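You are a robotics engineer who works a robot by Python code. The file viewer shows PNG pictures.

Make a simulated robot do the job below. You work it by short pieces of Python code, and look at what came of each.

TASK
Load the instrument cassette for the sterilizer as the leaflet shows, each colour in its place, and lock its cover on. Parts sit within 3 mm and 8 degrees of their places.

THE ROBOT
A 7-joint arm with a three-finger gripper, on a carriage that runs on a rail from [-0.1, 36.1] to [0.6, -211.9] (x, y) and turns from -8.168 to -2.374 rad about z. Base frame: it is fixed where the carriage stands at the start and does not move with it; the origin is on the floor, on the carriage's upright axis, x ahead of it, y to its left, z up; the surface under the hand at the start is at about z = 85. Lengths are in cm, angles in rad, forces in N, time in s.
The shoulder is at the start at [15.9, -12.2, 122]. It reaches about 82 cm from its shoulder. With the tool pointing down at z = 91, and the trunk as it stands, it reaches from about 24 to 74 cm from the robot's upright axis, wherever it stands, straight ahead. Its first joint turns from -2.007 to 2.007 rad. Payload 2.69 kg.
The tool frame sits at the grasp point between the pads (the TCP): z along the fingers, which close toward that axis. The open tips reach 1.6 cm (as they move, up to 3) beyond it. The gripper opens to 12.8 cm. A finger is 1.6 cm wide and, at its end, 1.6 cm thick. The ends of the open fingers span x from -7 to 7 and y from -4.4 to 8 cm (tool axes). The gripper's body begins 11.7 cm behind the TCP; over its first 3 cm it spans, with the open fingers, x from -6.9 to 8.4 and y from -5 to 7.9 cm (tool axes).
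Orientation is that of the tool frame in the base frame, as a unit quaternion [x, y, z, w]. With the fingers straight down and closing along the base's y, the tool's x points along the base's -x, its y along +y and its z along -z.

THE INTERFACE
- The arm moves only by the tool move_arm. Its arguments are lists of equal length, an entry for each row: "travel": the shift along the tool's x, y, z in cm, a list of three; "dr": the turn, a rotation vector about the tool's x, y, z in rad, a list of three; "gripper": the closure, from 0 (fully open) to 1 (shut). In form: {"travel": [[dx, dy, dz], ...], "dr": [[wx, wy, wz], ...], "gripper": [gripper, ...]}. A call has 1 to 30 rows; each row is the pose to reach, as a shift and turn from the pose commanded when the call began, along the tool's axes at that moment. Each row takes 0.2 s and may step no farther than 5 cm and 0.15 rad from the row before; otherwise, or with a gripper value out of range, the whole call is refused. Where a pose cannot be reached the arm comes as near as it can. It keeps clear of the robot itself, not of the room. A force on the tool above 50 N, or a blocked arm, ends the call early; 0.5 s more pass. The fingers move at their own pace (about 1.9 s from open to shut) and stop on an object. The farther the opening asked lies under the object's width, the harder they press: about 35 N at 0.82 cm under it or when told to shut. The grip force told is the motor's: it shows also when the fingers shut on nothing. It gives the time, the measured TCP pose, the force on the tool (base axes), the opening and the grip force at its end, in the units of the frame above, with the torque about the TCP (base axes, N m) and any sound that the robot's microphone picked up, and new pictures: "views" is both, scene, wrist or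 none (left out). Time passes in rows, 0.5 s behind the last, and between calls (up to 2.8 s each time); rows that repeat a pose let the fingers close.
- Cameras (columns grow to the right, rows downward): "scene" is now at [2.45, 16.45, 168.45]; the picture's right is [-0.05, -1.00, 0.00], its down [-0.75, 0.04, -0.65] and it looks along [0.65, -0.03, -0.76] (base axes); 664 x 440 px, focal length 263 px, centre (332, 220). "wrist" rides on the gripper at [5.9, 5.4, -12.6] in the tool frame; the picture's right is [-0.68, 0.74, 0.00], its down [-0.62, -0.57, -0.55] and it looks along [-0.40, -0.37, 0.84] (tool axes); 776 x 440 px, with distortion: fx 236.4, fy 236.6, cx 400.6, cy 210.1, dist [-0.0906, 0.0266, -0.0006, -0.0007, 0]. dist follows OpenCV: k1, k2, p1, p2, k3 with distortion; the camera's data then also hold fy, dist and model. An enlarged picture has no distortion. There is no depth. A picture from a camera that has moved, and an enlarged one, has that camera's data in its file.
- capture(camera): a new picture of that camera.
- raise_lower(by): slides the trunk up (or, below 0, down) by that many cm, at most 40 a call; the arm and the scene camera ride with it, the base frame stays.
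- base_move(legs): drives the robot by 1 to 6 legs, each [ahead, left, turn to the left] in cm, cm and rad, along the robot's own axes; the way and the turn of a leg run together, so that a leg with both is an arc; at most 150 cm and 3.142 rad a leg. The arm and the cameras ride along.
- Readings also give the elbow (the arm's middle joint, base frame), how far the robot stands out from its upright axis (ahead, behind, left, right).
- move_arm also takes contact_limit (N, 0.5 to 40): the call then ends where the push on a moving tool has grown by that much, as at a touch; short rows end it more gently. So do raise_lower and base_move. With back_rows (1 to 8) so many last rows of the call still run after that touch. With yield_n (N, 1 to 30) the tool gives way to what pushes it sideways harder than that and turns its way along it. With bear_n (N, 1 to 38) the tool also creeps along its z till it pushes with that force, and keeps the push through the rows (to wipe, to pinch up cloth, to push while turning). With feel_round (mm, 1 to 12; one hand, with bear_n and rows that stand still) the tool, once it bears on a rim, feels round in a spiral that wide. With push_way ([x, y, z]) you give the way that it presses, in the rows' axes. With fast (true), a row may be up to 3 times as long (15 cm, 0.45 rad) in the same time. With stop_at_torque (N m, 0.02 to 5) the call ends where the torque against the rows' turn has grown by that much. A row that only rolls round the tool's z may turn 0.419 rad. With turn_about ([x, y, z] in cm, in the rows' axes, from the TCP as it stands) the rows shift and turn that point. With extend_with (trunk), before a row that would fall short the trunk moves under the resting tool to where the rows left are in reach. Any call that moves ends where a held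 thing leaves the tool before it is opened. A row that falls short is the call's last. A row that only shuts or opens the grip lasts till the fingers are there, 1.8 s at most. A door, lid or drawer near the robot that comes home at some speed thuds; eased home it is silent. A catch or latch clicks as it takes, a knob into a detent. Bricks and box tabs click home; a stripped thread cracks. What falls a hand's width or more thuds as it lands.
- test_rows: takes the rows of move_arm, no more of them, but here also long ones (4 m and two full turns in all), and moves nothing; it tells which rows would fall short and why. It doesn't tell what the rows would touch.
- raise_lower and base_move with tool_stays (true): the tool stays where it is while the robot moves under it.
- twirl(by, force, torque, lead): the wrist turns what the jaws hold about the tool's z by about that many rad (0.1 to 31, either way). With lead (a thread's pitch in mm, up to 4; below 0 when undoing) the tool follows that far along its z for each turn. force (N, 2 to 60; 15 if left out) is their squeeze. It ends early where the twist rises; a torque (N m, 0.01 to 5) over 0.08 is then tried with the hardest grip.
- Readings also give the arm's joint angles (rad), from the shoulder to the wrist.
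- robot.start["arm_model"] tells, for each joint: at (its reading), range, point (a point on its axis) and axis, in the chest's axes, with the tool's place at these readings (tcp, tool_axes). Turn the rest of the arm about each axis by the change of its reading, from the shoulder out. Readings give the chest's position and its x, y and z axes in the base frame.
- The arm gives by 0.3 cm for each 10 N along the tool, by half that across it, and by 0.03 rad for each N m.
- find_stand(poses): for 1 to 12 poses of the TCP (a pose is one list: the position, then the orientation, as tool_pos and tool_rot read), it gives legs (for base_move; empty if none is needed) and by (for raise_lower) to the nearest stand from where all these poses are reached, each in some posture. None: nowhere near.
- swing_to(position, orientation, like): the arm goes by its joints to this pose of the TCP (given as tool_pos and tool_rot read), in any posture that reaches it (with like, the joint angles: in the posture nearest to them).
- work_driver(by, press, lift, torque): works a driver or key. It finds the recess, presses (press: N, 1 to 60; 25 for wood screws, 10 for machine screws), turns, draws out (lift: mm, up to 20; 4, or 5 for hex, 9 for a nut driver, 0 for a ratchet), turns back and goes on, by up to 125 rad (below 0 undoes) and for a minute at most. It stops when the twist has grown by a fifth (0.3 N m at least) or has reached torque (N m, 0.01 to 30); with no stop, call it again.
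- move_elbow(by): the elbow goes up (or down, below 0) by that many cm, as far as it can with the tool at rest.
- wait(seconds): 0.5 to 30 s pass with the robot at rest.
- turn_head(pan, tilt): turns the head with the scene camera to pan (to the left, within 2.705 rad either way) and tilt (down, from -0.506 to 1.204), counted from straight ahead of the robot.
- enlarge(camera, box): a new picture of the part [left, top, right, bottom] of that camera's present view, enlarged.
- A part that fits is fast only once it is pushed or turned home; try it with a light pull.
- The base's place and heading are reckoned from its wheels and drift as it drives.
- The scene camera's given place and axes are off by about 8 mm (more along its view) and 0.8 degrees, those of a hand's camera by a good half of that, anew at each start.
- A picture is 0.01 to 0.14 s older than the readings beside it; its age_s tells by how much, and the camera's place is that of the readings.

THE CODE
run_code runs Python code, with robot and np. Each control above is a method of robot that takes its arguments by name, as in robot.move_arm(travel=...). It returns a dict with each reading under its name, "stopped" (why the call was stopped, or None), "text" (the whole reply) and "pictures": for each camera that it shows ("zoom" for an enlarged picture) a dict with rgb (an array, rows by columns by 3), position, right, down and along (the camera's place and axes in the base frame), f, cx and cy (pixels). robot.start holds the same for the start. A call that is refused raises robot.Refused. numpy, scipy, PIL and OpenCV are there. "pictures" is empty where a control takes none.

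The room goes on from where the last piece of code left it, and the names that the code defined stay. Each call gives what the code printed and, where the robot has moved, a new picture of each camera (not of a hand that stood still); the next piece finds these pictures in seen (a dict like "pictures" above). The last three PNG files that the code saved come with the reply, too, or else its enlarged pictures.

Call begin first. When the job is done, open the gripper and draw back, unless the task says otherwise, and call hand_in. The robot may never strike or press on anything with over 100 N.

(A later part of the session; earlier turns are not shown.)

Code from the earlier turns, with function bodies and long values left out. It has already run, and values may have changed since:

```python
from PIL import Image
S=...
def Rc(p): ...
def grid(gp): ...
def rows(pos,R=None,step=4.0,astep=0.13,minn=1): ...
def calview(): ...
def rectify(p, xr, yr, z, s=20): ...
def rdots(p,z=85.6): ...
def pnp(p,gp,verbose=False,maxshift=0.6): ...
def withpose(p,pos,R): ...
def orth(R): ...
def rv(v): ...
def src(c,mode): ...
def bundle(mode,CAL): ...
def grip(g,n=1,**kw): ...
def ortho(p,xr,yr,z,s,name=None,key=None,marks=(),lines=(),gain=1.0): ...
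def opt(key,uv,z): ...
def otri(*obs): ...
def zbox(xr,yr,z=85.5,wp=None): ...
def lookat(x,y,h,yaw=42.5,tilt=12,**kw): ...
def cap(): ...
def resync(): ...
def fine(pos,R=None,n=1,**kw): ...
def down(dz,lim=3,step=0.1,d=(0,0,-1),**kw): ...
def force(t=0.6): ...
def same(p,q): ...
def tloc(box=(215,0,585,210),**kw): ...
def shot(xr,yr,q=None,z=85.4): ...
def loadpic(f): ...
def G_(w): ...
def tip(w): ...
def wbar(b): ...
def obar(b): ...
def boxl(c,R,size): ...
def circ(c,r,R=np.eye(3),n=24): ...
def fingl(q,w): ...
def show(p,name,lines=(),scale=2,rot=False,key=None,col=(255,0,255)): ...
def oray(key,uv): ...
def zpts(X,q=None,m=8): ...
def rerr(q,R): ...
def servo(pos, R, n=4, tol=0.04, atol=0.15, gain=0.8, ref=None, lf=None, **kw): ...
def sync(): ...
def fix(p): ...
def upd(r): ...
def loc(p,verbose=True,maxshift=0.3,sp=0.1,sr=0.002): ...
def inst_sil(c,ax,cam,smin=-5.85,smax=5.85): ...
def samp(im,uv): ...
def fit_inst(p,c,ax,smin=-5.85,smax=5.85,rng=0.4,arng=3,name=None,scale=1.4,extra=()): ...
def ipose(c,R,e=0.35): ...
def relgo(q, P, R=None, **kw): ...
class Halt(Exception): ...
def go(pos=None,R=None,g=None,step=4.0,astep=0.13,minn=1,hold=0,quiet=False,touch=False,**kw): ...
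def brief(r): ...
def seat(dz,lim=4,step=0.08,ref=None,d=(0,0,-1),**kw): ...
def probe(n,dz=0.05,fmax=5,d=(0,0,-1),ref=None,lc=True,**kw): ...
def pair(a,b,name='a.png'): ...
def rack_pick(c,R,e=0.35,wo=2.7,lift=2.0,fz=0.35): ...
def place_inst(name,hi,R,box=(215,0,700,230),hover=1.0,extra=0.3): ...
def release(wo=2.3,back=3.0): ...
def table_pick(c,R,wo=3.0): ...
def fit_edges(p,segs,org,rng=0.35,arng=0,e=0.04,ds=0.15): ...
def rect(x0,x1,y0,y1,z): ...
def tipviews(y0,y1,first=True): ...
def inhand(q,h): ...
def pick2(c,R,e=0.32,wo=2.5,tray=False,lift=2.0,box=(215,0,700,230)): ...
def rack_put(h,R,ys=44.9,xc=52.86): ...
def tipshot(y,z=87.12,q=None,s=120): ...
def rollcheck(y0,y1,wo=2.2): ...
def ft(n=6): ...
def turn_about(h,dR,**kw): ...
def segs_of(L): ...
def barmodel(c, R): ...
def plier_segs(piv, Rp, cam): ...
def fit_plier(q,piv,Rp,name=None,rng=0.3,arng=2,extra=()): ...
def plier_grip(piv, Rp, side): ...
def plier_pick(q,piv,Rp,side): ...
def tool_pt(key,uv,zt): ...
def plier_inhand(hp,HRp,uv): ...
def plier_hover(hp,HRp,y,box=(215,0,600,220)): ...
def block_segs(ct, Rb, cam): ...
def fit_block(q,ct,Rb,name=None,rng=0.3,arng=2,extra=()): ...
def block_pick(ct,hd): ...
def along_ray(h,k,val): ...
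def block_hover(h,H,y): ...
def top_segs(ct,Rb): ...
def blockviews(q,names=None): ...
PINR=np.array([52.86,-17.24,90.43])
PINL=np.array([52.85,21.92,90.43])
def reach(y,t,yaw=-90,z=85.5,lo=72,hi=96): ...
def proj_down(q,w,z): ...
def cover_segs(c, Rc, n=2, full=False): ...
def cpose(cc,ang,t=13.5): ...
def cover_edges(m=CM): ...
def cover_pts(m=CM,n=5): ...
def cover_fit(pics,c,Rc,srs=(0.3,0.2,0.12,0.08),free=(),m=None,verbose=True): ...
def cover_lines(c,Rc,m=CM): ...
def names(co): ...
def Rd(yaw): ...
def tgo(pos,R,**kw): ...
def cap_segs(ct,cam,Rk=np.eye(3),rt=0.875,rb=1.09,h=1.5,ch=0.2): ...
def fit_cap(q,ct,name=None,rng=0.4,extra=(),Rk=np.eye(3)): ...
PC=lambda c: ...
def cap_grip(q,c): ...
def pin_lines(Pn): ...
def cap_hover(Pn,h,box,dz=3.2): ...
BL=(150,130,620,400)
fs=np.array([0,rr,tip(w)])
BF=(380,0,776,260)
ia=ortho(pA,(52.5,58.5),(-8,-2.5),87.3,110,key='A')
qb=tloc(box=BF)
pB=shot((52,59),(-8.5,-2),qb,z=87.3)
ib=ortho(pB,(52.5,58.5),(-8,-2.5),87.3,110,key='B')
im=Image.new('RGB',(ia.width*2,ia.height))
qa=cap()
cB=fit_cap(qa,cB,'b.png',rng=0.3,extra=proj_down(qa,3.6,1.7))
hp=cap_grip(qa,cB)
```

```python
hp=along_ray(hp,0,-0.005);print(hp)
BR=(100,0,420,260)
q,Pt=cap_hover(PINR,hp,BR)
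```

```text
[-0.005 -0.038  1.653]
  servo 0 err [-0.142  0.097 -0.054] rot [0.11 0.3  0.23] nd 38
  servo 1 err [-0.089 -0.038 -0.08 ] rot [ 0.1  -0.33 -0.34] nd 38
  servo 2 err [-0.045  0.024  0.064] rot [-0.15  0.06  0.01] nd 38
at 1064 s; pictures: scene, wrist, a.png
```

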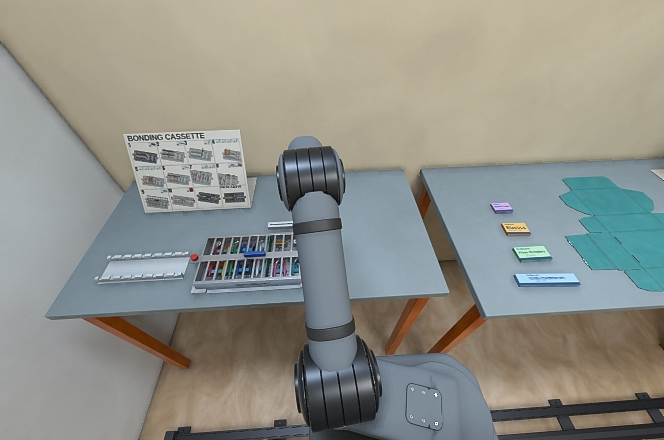

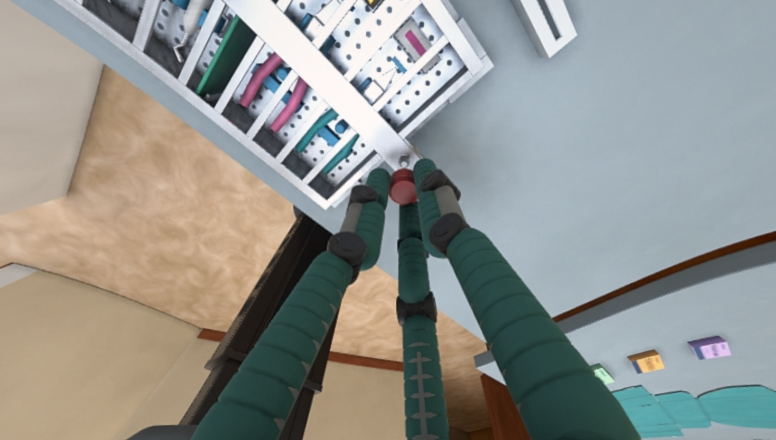

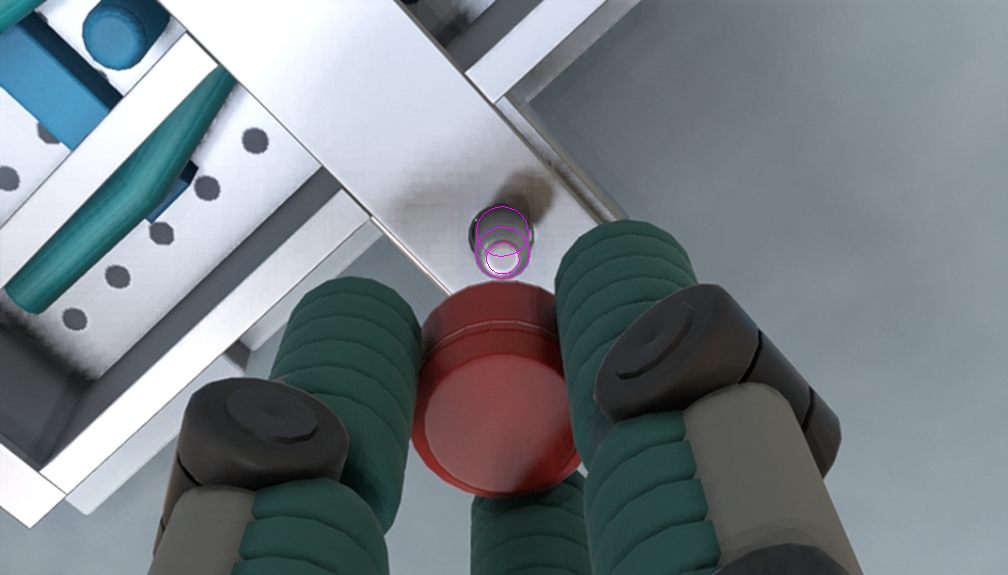

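```python
r=go(S['cp']-[0,0,2.9],step=0.3,contact_limit=2.5,quiet=True)
q=servo(Pt+[0,0,0.3],Rd(-90),ref=hp,n=4,tol=0.05,atol=0.5,gain=0.6,box=BR)
q=seat(1.45,3,ref=hp,box=BR)
if (q['tp']+q['tR']@hp)[2]<91.1: q=probe(12,0.06,11.5,ref=hp,box=BR)
c=fit_cap(q,q['tp']+q['tR']@hp,'a.png',rng=0.12);print(c)
```

```text
servo 0 err [-0.009 -0.015 -0.037] rot [-0.19  0.03 -0.01] nd 34
ref at [ 52.866 -17.248  90.888] F [0.22 0.3  2.2 ] T [0.0, 0.0, 0.01] nd 31
cmd [ 53.08 -17.28  92.48] at [ 52.86 -17.25  90.88] F [0.14 0.04 2.34] T [0.0, -0.01, 0.02]
cmd [ 53.08 -17.28  92.42] at [ 52.86 -17.25  90.89] F [0.02 0.1  5.05] T [-0.01, 0.02, 0.02]
t 1073.8 pos [ 52.84 -17.37  92.44] cmd [ 53.08 -17.28  92.36] yaw/tilt [-89.8   0.3] F [-0.22, 0.09, 7.53] T [-0.04, 0.12, -0.01] w 2.11 ff 16.2 j7 1.454
   > heard: snap
cmd [ 53.08 -17.28  92.36] at [ 52.82 -17.23  90.89] F [-0.22  0.09  7.53] T [-0.04, 0.12, -0.01]
cmd [ 53.08 -17.28  92.3 ] at [ 52.83 -17.23  90.89] F [-0.62  0.48  7.22] T [0.0, 0.07, -0.02]
cmd [ 53.08 -17.28  92.24] at [ 52.83 -17.23  90.89] F [-1.62  0.01  9.58] T [-0.02, 0.09, -0.01]
cmd [ 53.08 -17.28  92.18] at [ 52.83 -17.23  90.89] F [-1.39 -0.21 10.12] T [-0.04, 0.12, -0.02]
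cmd [ 53.08 -17.28  92.12] at [ 52.83 -17.23  90.89] F [-1.89 -0.01 12.07] T [-0.04, 0.11, -0.03]
edge fit [ 0.01 -0.02  0.  ] score 1.53 n 114
[ 52.841 -17.25   90.892]
at 1077 s; pictures: scene, wrist, a.png
```

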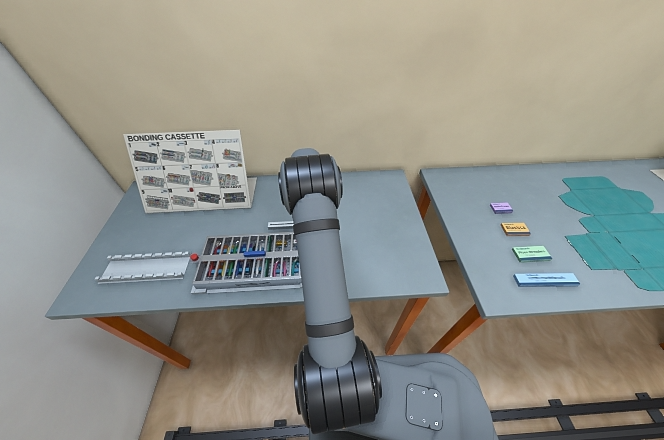

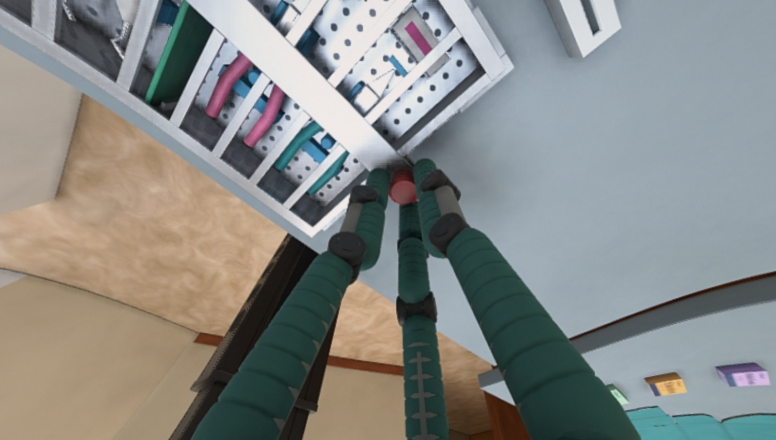

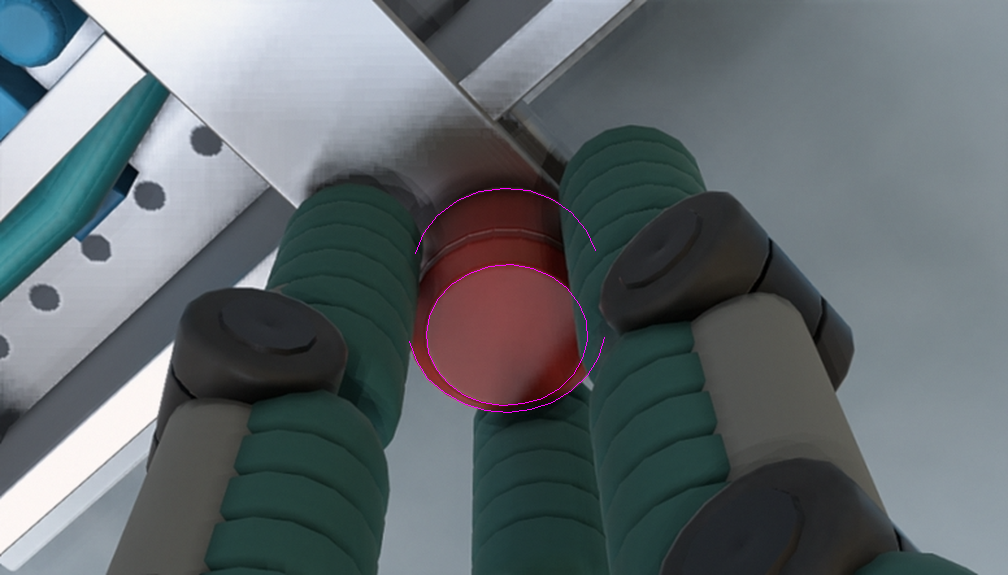

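```python
r=go(S['cp']+[0,0,0.5],step=0.1,quiet=True,hold=2);print(r['mean force'])
q=probe(7,0.05,2.5,d=(0,0,1),ref=hp,box=BR)
r=go(S['cp']-[0,0,0.18],quiet=True,hold=2);print(r['mean force'])
r=grip(G_(3.4),2);brief(r)
r=go(S['cp']+[0,0,2.5],step=0.3,contact_limit=3,quiet=True)
r=go(S['cp']+[0,0,3],g=G_(7),step=1,quiet=True,hold=2)
q=tloc(box=BR);c=fit_cap(q,[52.86,-17.24,90.93],'a.png',rng=0.2);print(c)
```

```text
[-1.51, -0.13, 0.28]
cmd [ 53.08 -17.28  92.67] at [ 52.83 -17.23  90.89] F [-2.31 -0.22 -0.73] T [-0.05, 0.09, 0.01]
cmd [ 53.08 -17.28  92.72] at [ 52.83 -17.24  90.89] F [-2.77  0.21 -0.61] T [-0.07, 0.07, 0.03]
cmd [ 53.08 -17.28  92.77] at [ 52.83 -17.23  90.89] F [-2.6   0.05 -2.48] T [-0.02, 0.09, 0.02]
cmd [ 53.08 -17.28  92.82] at [ 52.83 -17.23  90.9 ] F [-2.91 -0.34 -2.29] T [-0.02, 0.06, -0.01]
t 1083.6 pos [ 53.04 -17.36  92.79] cmd [ 53.08 -17.28  92.87] yaw/tilt [-90.    0.3] F [-1.52, -0.02, -1.28] T [0.0, 0.02, 0.02] w 2.11 ff 15.8 j7 1.45
   > heard: pop
cmd [ 53.08 -17.28  92.87] at [ 52.89 -17.24  91.13] F [-1.52 -0.02 -1.28] T [0.0, 0.02, 0.02]
cmd [ 53.08 -17.28  92.92] at [ 52.79 -17.24  91.12] F [ 0.24 -0.03  0.5 ] T [0.01, -0.01, 0.0]
cmd [ 53.08 -17.28  92.97] at [ 52.78 -17.24  91.22] F [0.23 0.09 0.23] T [-0.02, -0.01, -0.01]
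[-0.05, 0.06, -0.26]
t 1086.9 pos [ 52.88 -17.4   92.71] cmd [ 53.08 -17.28  92.79] yaw/tilt [-90.    0.3] F [0.09, -0.09, 0.18] T [-0.02, 0.04, 0.04] w 3.46 ff 0.0 j7 1.45
loc n 40 35 med 0.01 tp [ 52.877 -17.208  98.156] dpos [-0.256 -0.014  0.091] drot [-0.01  0.03 -0.04]
edge fit [-0.   -0.02  0.  ] score 2.06 n 114
[ 52.859 -17.264  90.93 ]
at 1091 s; pictures: scene, wrist, a.png
```

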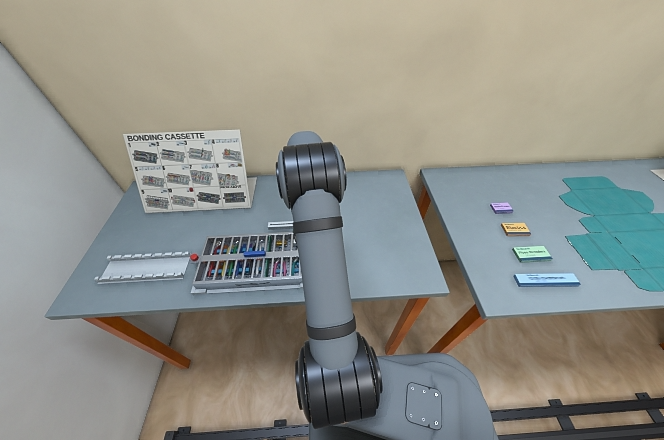

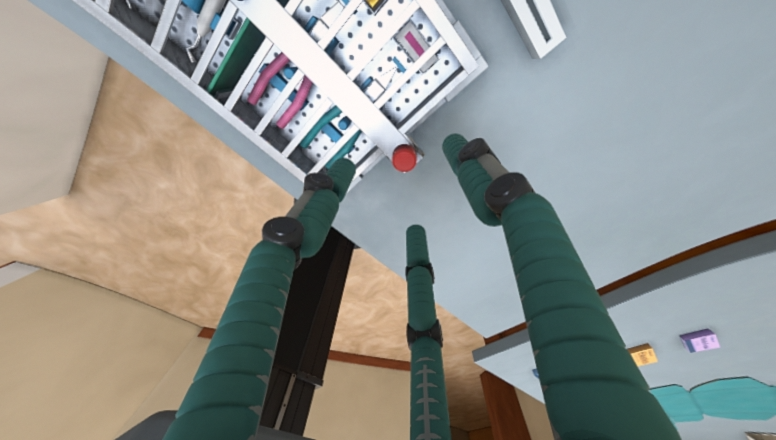

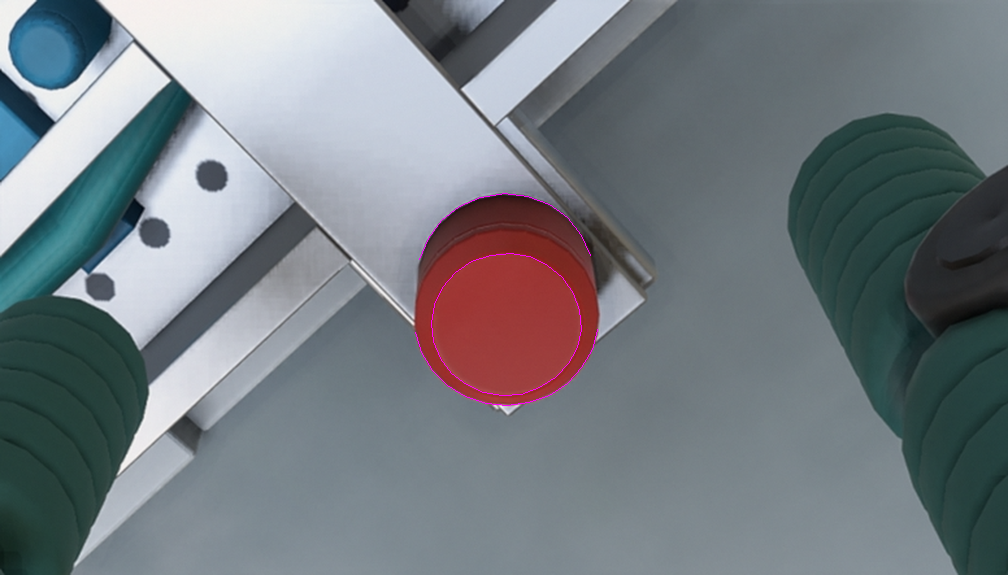

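```python
def cap_press(Pn,box):
    w=0.5;ft_=np.array([0,0,tip(w)]);R=Rd(-90);P=np.array([Pn[0],Pn[1],90.93])-R@ft_
    r=go(g=G_(w),quiet=True,hold=2)
    r=go(P+[0,0,0.9],R,step=1,contact_limit=3,hold=1,quiet=True)
    q=servo(P+[0,0,0.9],R,ref=ft_,n=2,tol=0.08,atol=0.6,gain=0.7,box=box)
    q=seat(1.2,2.5,ref=ft_,box=box)
    q=probe(10,0.08,12.5,ref=ft_,box=box)
    p=zpts([Pn+[a,b,z] for a in(-3,3) for b in(-3,3) for z in(-1,2)],q,m=5);show(p,'b.png',scale=1.0)
    r=go(S['cp']+[0,0,1.2],step=0.15,quiet=True);print(force())
    r=go(S['cp']+[0,0,3.5],g=G_(7),step=1,quiet=True,hold=3)
    q=tloc(box=box);c=fit_cap(q,[Pn[0],Pn[1],90.93],'a.png',rng=0.2);print(c)
cap_press(PINR,BR)
```

```text
servo 0 err [-0.268 -0.031 -0.039] rot [-0.23  0.1  -0.06] nd 31
  servo 1 err [-0.123  0.027 -0.067] rot [ 0.14  0.02 -0.03] nd 33
  servo 2 err [-0.033  0.063 -0.035] rot [ 0.29  0.04 -0.04] nd 33
t 1098.6 pos [ 52.87 -17.29  93.51] cmd [ 53.13 -17.24  93.28] yaw/tilt [-90.    0.3] F [0.1, -0.5, 0.8] T [-0.01, -0.02, -0.01] w 0.52 ff 0.0 j7 1.436
   > stopped in row 15: the force on the tool changed by as much as was asked; the commanded pose now lies on the row's line, as far along as the tool got
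ref at [ 52.894 -17.229  91.002] F [-0.01 -0.15  0.35] T [-0.01, -0.01, 0.02] nd 33
cmd [ 53.1  -17.26  93.52] at [ 52.89 -17.24  90.99] F [-0.05 -0.05  2.19] T [0.01, 0.01, -0.02]
cmd [ 53.1  -17.26  93.44] at [ 52.87 -17.25  90.97] F [ 0.99 -0.29  4.01] T [-0.02, 0.0, 0.0]
cmd [ 53.1  -17.26  93.36] at [ 52.87 -17.25  90.96] F [ 0.08 -0.27  5.02] T [-0.02, 0.03, 0.02]
cmd [ 53.1  -17.26  93.28] at [ 52.87 -17.25  90.96] F [-0.52  0.12  6.98] T [-0.02, 0.03, 0.0]
cmd [ 53.1  -17.26  93.2 ] at [ 52.87 -17.25  90.96] F [-0.3   0.24  7.13] T [0.01, -0.02, -0.02]
t 1104.7 pos [ 52.83 -17.32  93.46] cmd [ 53.1  -17.26  93.12] yaw/tilt [-90.    0.4] F [-1.01, -0.47, 8.9] T [0.0, 0.06, 0.01] w 0.28 ff 2.1 j7 1.436
   > heard: snap
cmd [ 53.1  -17.26  93.12] at [ 52.87 -17.25  90.96] F [-1.01 -0.47  8.9 ] T [0.0, 0.06, 0.01]
cmd [ 53.1  -17.26  93.04] at [ 52.87 -17.25  90.95] F [-1.01 -0.2  11.16] T [0.02, 0.05, 0.02]
cmd [ 53.1  -17.26  92.96] at [ 52.87 -17.24  90.95] F [-1.09 -1.52 13.26] T [-0.04, 0.06, 0.04]
[ 0.16 -0.32 -0.05]
loc n 43 36 med 0.01 tp [ 52.971 -17.243  97.582] dpos [-0.29   0.035 -0.083] drot [-0.03  0.04 -0.02]
edge fit [-0.  0.  0.] score 2.06 n 114
[ 52.86  -17.236  90.93 ]
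at 1111 s; pictures: scene, wrist, b.png, a.png
```

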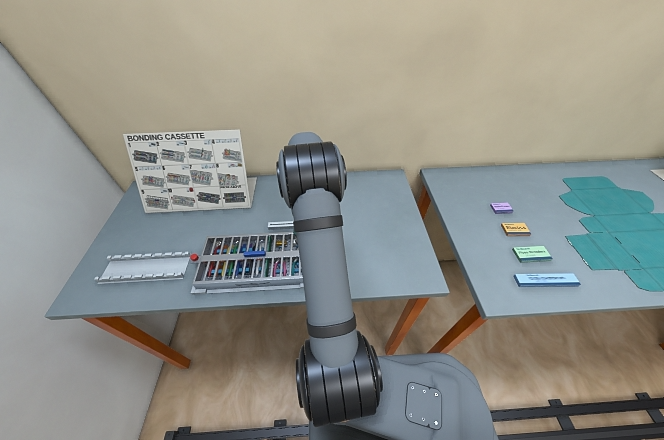

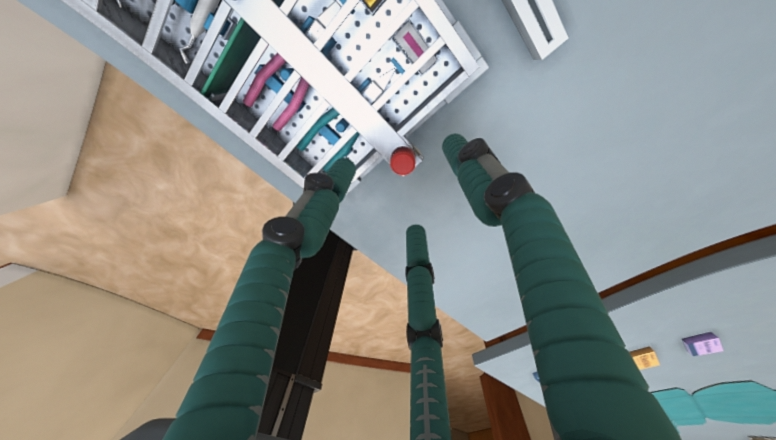

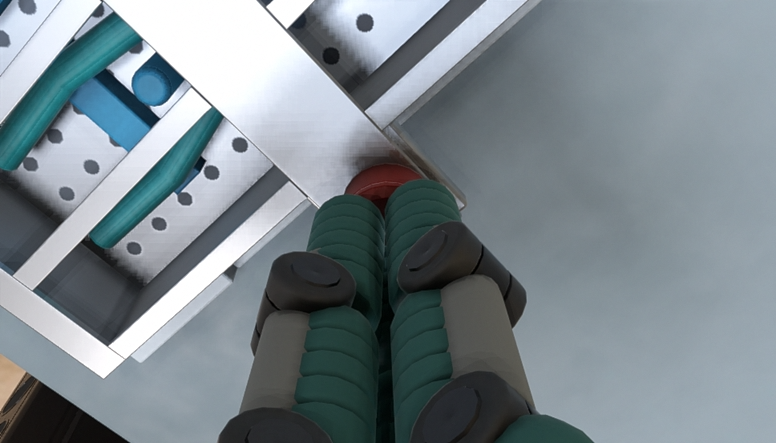

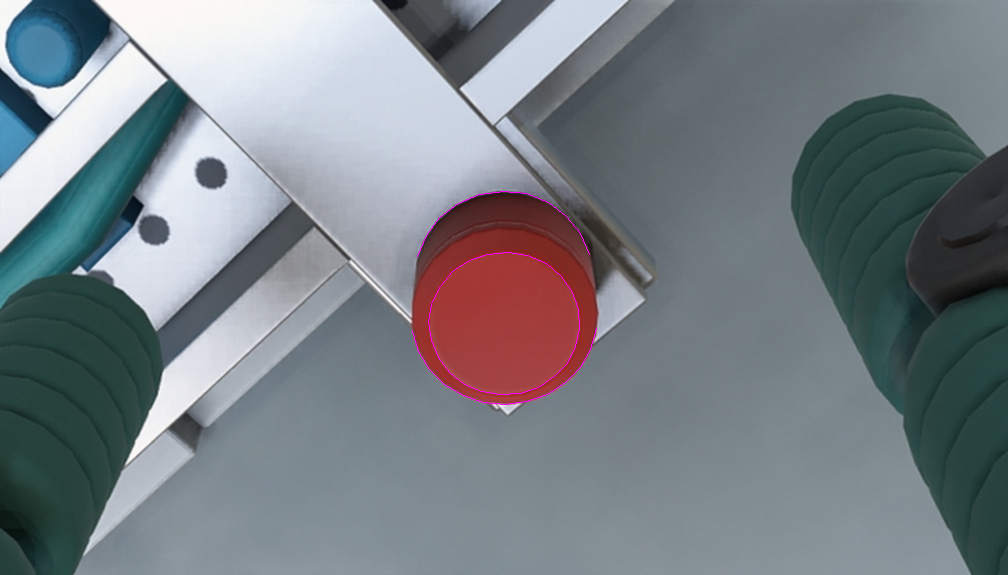

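```python
r=go(S['cp']+[0,0,3.5],quiet=True)
r=tgo([53,-3,101],Rd(-90),quiet=True,hold=1)
r=upd(robot.base_move(legs=[[0,30,0]],tool_stays=True));resync();brief(r);q=tloc(box=(200,0,640,300),maxshift=0.55,sp=0.5,sr=0.01)
r=tgo([52.85,21.92,100],Rd(-90),quiet=True)
r=go([52.85,21.92,97.5],Rd(-90),quiet=True,hold=1)
q=tloc(box=BL);print(fit_cap(q,[52.85,21.92,90.93],rng=0.2))
cap_press(PINL,BL)
```

```text
t 1119.4 pos [ 52.77  -2.33 100.78] cmd [ 52.89  -2.41 101.  ] yaw/tilt [-89.8   0.2] F [0.1, -0.1, 1.4] T [0.01, -0.01, -0.02] w 6.93 ff 0.1 j7 1.051
loc n 67 37 med 0.014 tp [ 52.652  -2.32  100.917] dpos [-0.242  0.087 -0.082] drot [-0.09  0.02  0.02]
loc n 43 23 med 0.025 tp [52.504 21.889 97.348] dpos [-0.233 -0.138  0.042] drot [-0.13  0.05  0.02]
edge fit [-0.   -0.03  0.  ] score 1.34 n 114
[52.846 21.893 90.93 ]
  servo 0 err [-0.153  0.105 -0.139] rot [-0.04 -0.02  0.21] nd 18
  servo 1 err [-0.061 -0.022 -0.041] rot [-0.07 -0.08 -0.29] nd 21
t 1129.4 pos [52.6  21.87 93.56] cmd [52.96 21.85 93.3 ] yaw/tilt [-90.4   0.2] F [0.0, 0.4, -0.2] T [-0.01, 0.01, 0.01] w 0.44 ff 0.6 j7 1.63
   > stopped in row 14: the force on the tool changed by as much as was asked; the commanded pose now lies on the row's line, as far along as the tool got
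ref at [52.703 21.881 90.977] F [ 0.03 -0.03  0.87] T [0.01, -0.09, 0.03] nd 23
cmd [52.74 21.95 93.57] at [52.7  21.89 90.99] F [0.2  0.11 0.91] T [0.03, 0.01, 0.02]
cmd [52.74 21.95 93.49] at [52.7  21.93 91.  ] F [-0.24  0.57  2.01] T [0.05, 0.01, -0.01]
cmd [52.74 21.95 93.41] at [52.7  21.92 90.98] F [-0.05  0.41  4.71] T [0.01, 0.01, -0.01]
cmd [52.74 21.95 93.33] at [52.71 21.92 90.97] F [-0.41  0.33  7.01] T [0.02, -0.03, -0.03]
cmd [52.74 21.95 93.25] at [52.71 21.94 90.98] F [-0.31  0.41  6.76] T [-0.04, 0.03, -0.01]
cmd [52.74 21.95 93.17] at [52.7  21.93 90.96] F [-0.53  0.65  8.96] T [-0.01, -0.02, -0.03]
cmd [52.74 21.95 93.09] at [52.71 21.92 90.96] F [-2.67 -0.2  11.45] T [0.01, 0.02, 0.0]
cmd [52.74 21.95 93.01] at [52.71 21.9  90.94] F [-2.42 -0.1  13.28] T [0.01, 0.06, -0.04]
[ 0.04 -0.05  0.1 ]
loc n 40 16 med 0.028 tp [52.738 21.845 97.587] dpos [-0.1   -0.08  -0.147] drot [-0.08 -0.05  0.11]
edge fit [-0.01 -0.03  0.  ] score 1.34 n 114
[52.842 21.892 90.93 ]
at 1142 s; pictures: scene, wrist, b.png, a.png
```

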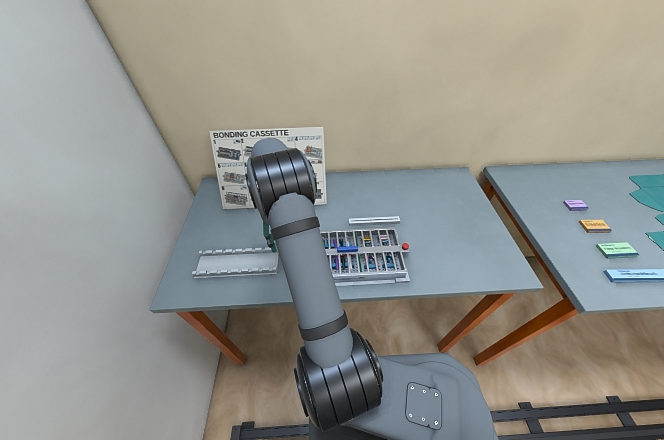

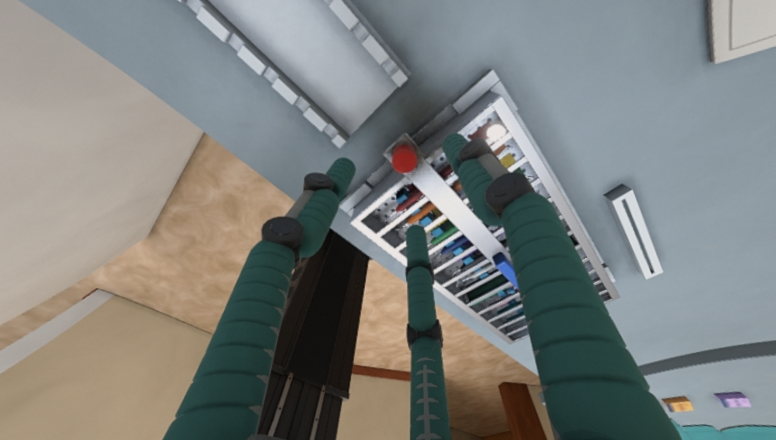

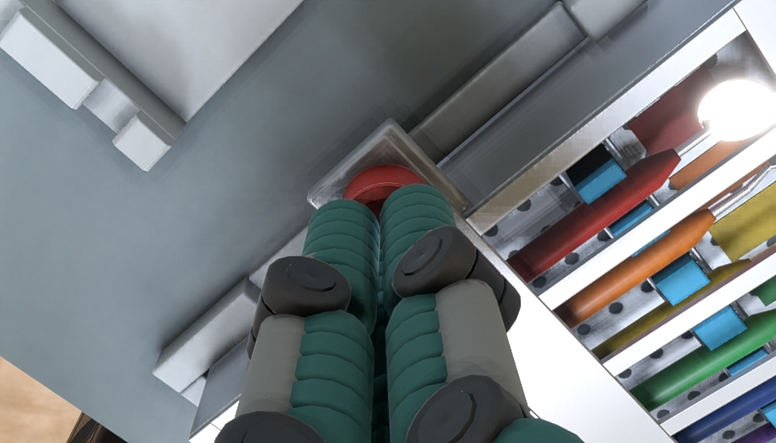

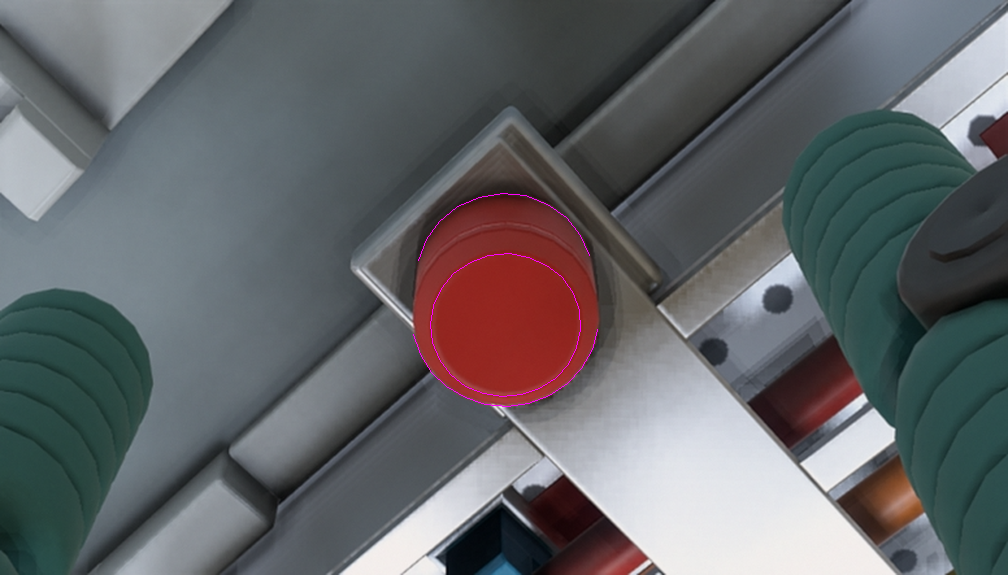

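```python
r=go(S['cp']+[0,0,6],g=0.0,quiet=True)
r=tgo([52,2,108],Rd(-45),quiet=True)
r=tgo([50,-1.5,112],Rd(0),quiet=True,hold=2)
q=cap();ortho(q,(41,65),(-20,25),87.5,28,'c.png')
r=tgo([52,-22,110],Rd(-30),quiet=True)
r=tgo([44,-36,110],Rd(-45),quiet=True,hold=2)
z=robot.enlarge(camera='scene',box=[270,205,420,304])['pictures']['zoom'];show(z,'a.png',scale=2)
z=robot.enlarge(camera='scene',box=[290,180,335,210])['pictures']['zoom'];show(z,'b.png',scale=1.6)
print(S['last']['text'])
```

```text
time_s: 1149.8
tool_pos: [44.28, -36.42, 109.69]
tool_rot: [0.381, 0.925, 0.0, -0.003]
force: [0.9, 1.0, 0.1]
mean force: [-0.54, -0.06, 0.32]
ft_torque: [0.0, 0.04, 0.01]
gripper_width: 12.73
finger_force: 0.0
joint angles: [-0.183, 1.14, 0.515, 1.447, -0.403, 1.403, -0.581]
elbow: [31.45, -17.41, 143.17]
joints allow a turn about the tool's z of: [3.665, -2.618]
trunk travel left (down, up): [-81.6, 17.4]
robot x, y, heading: [0.21, -6.12, -0.008]
stands out: [51.8, 21.9, 63.5, 226.8]
chest position: [0.02, -6.14, 119.92]
chest axes: [[1.0, -0.0073, -0.0003], [0.0073, 1.0, -0.0005], [0.0003, 0.0005, 1.0]]
head pan, tilt: [-0.051, 0.857]
at 1150 s; pictures: scene, wrist, c.png, a.png, b.png
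```

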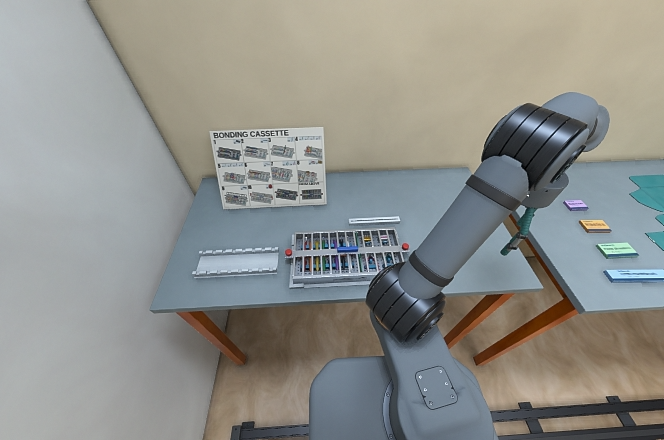

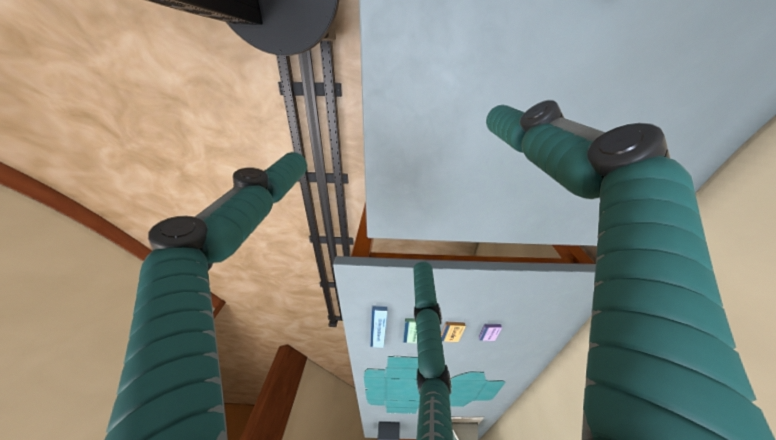

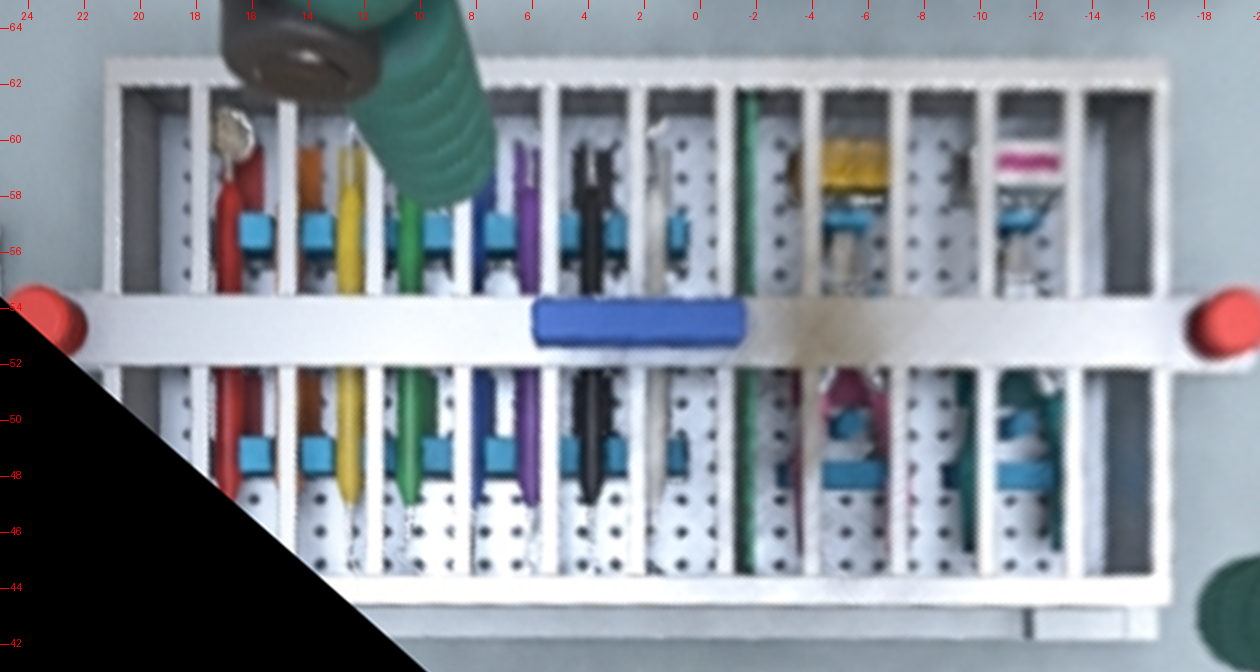

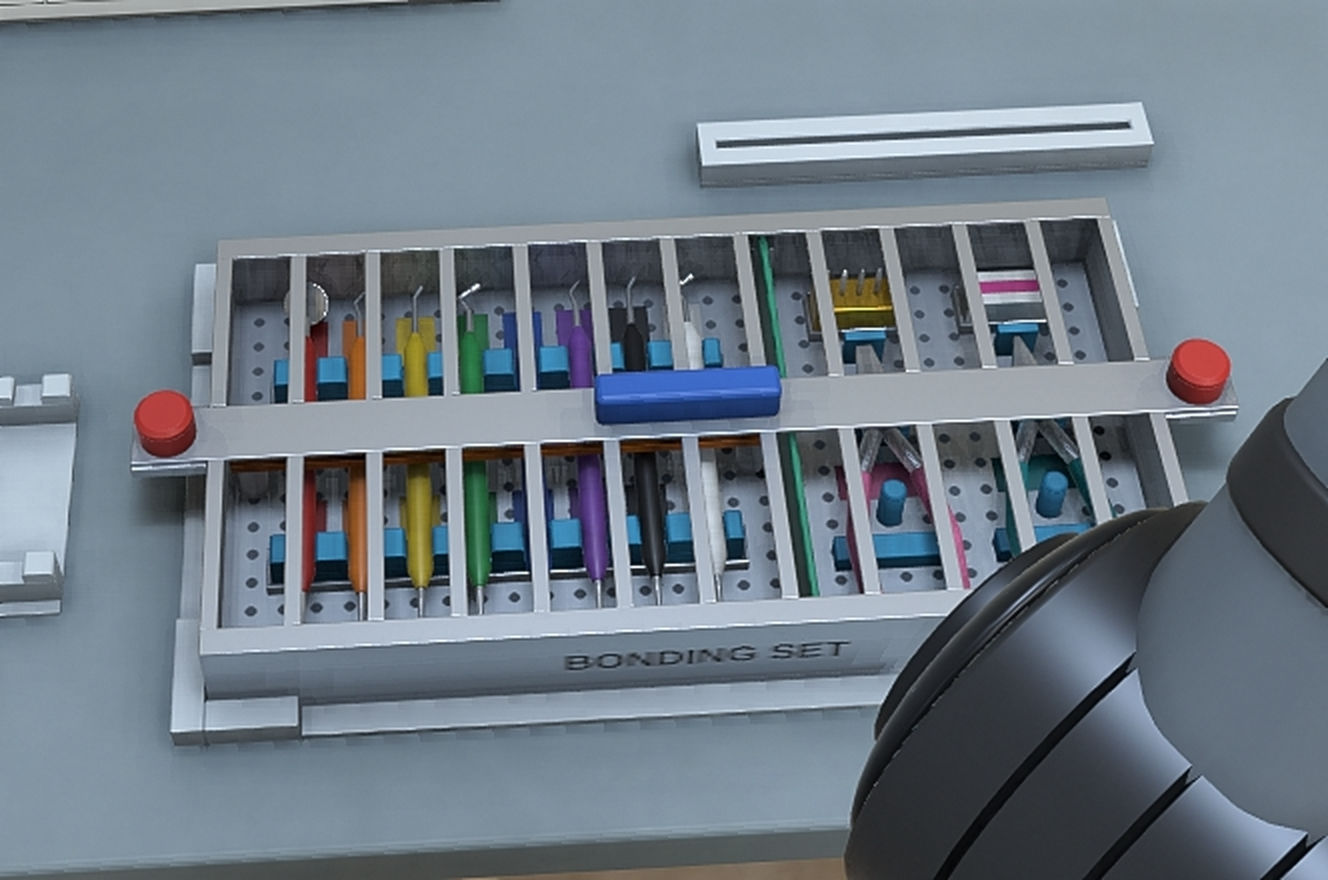

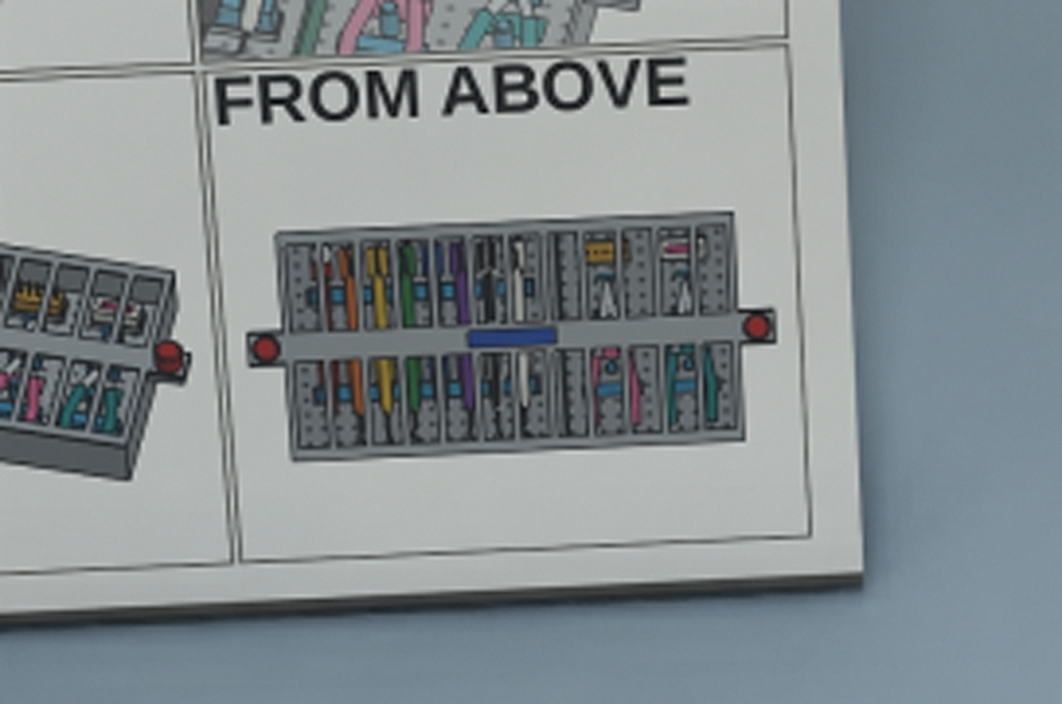

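Request:
hand_in()

```text
Handed in.
```

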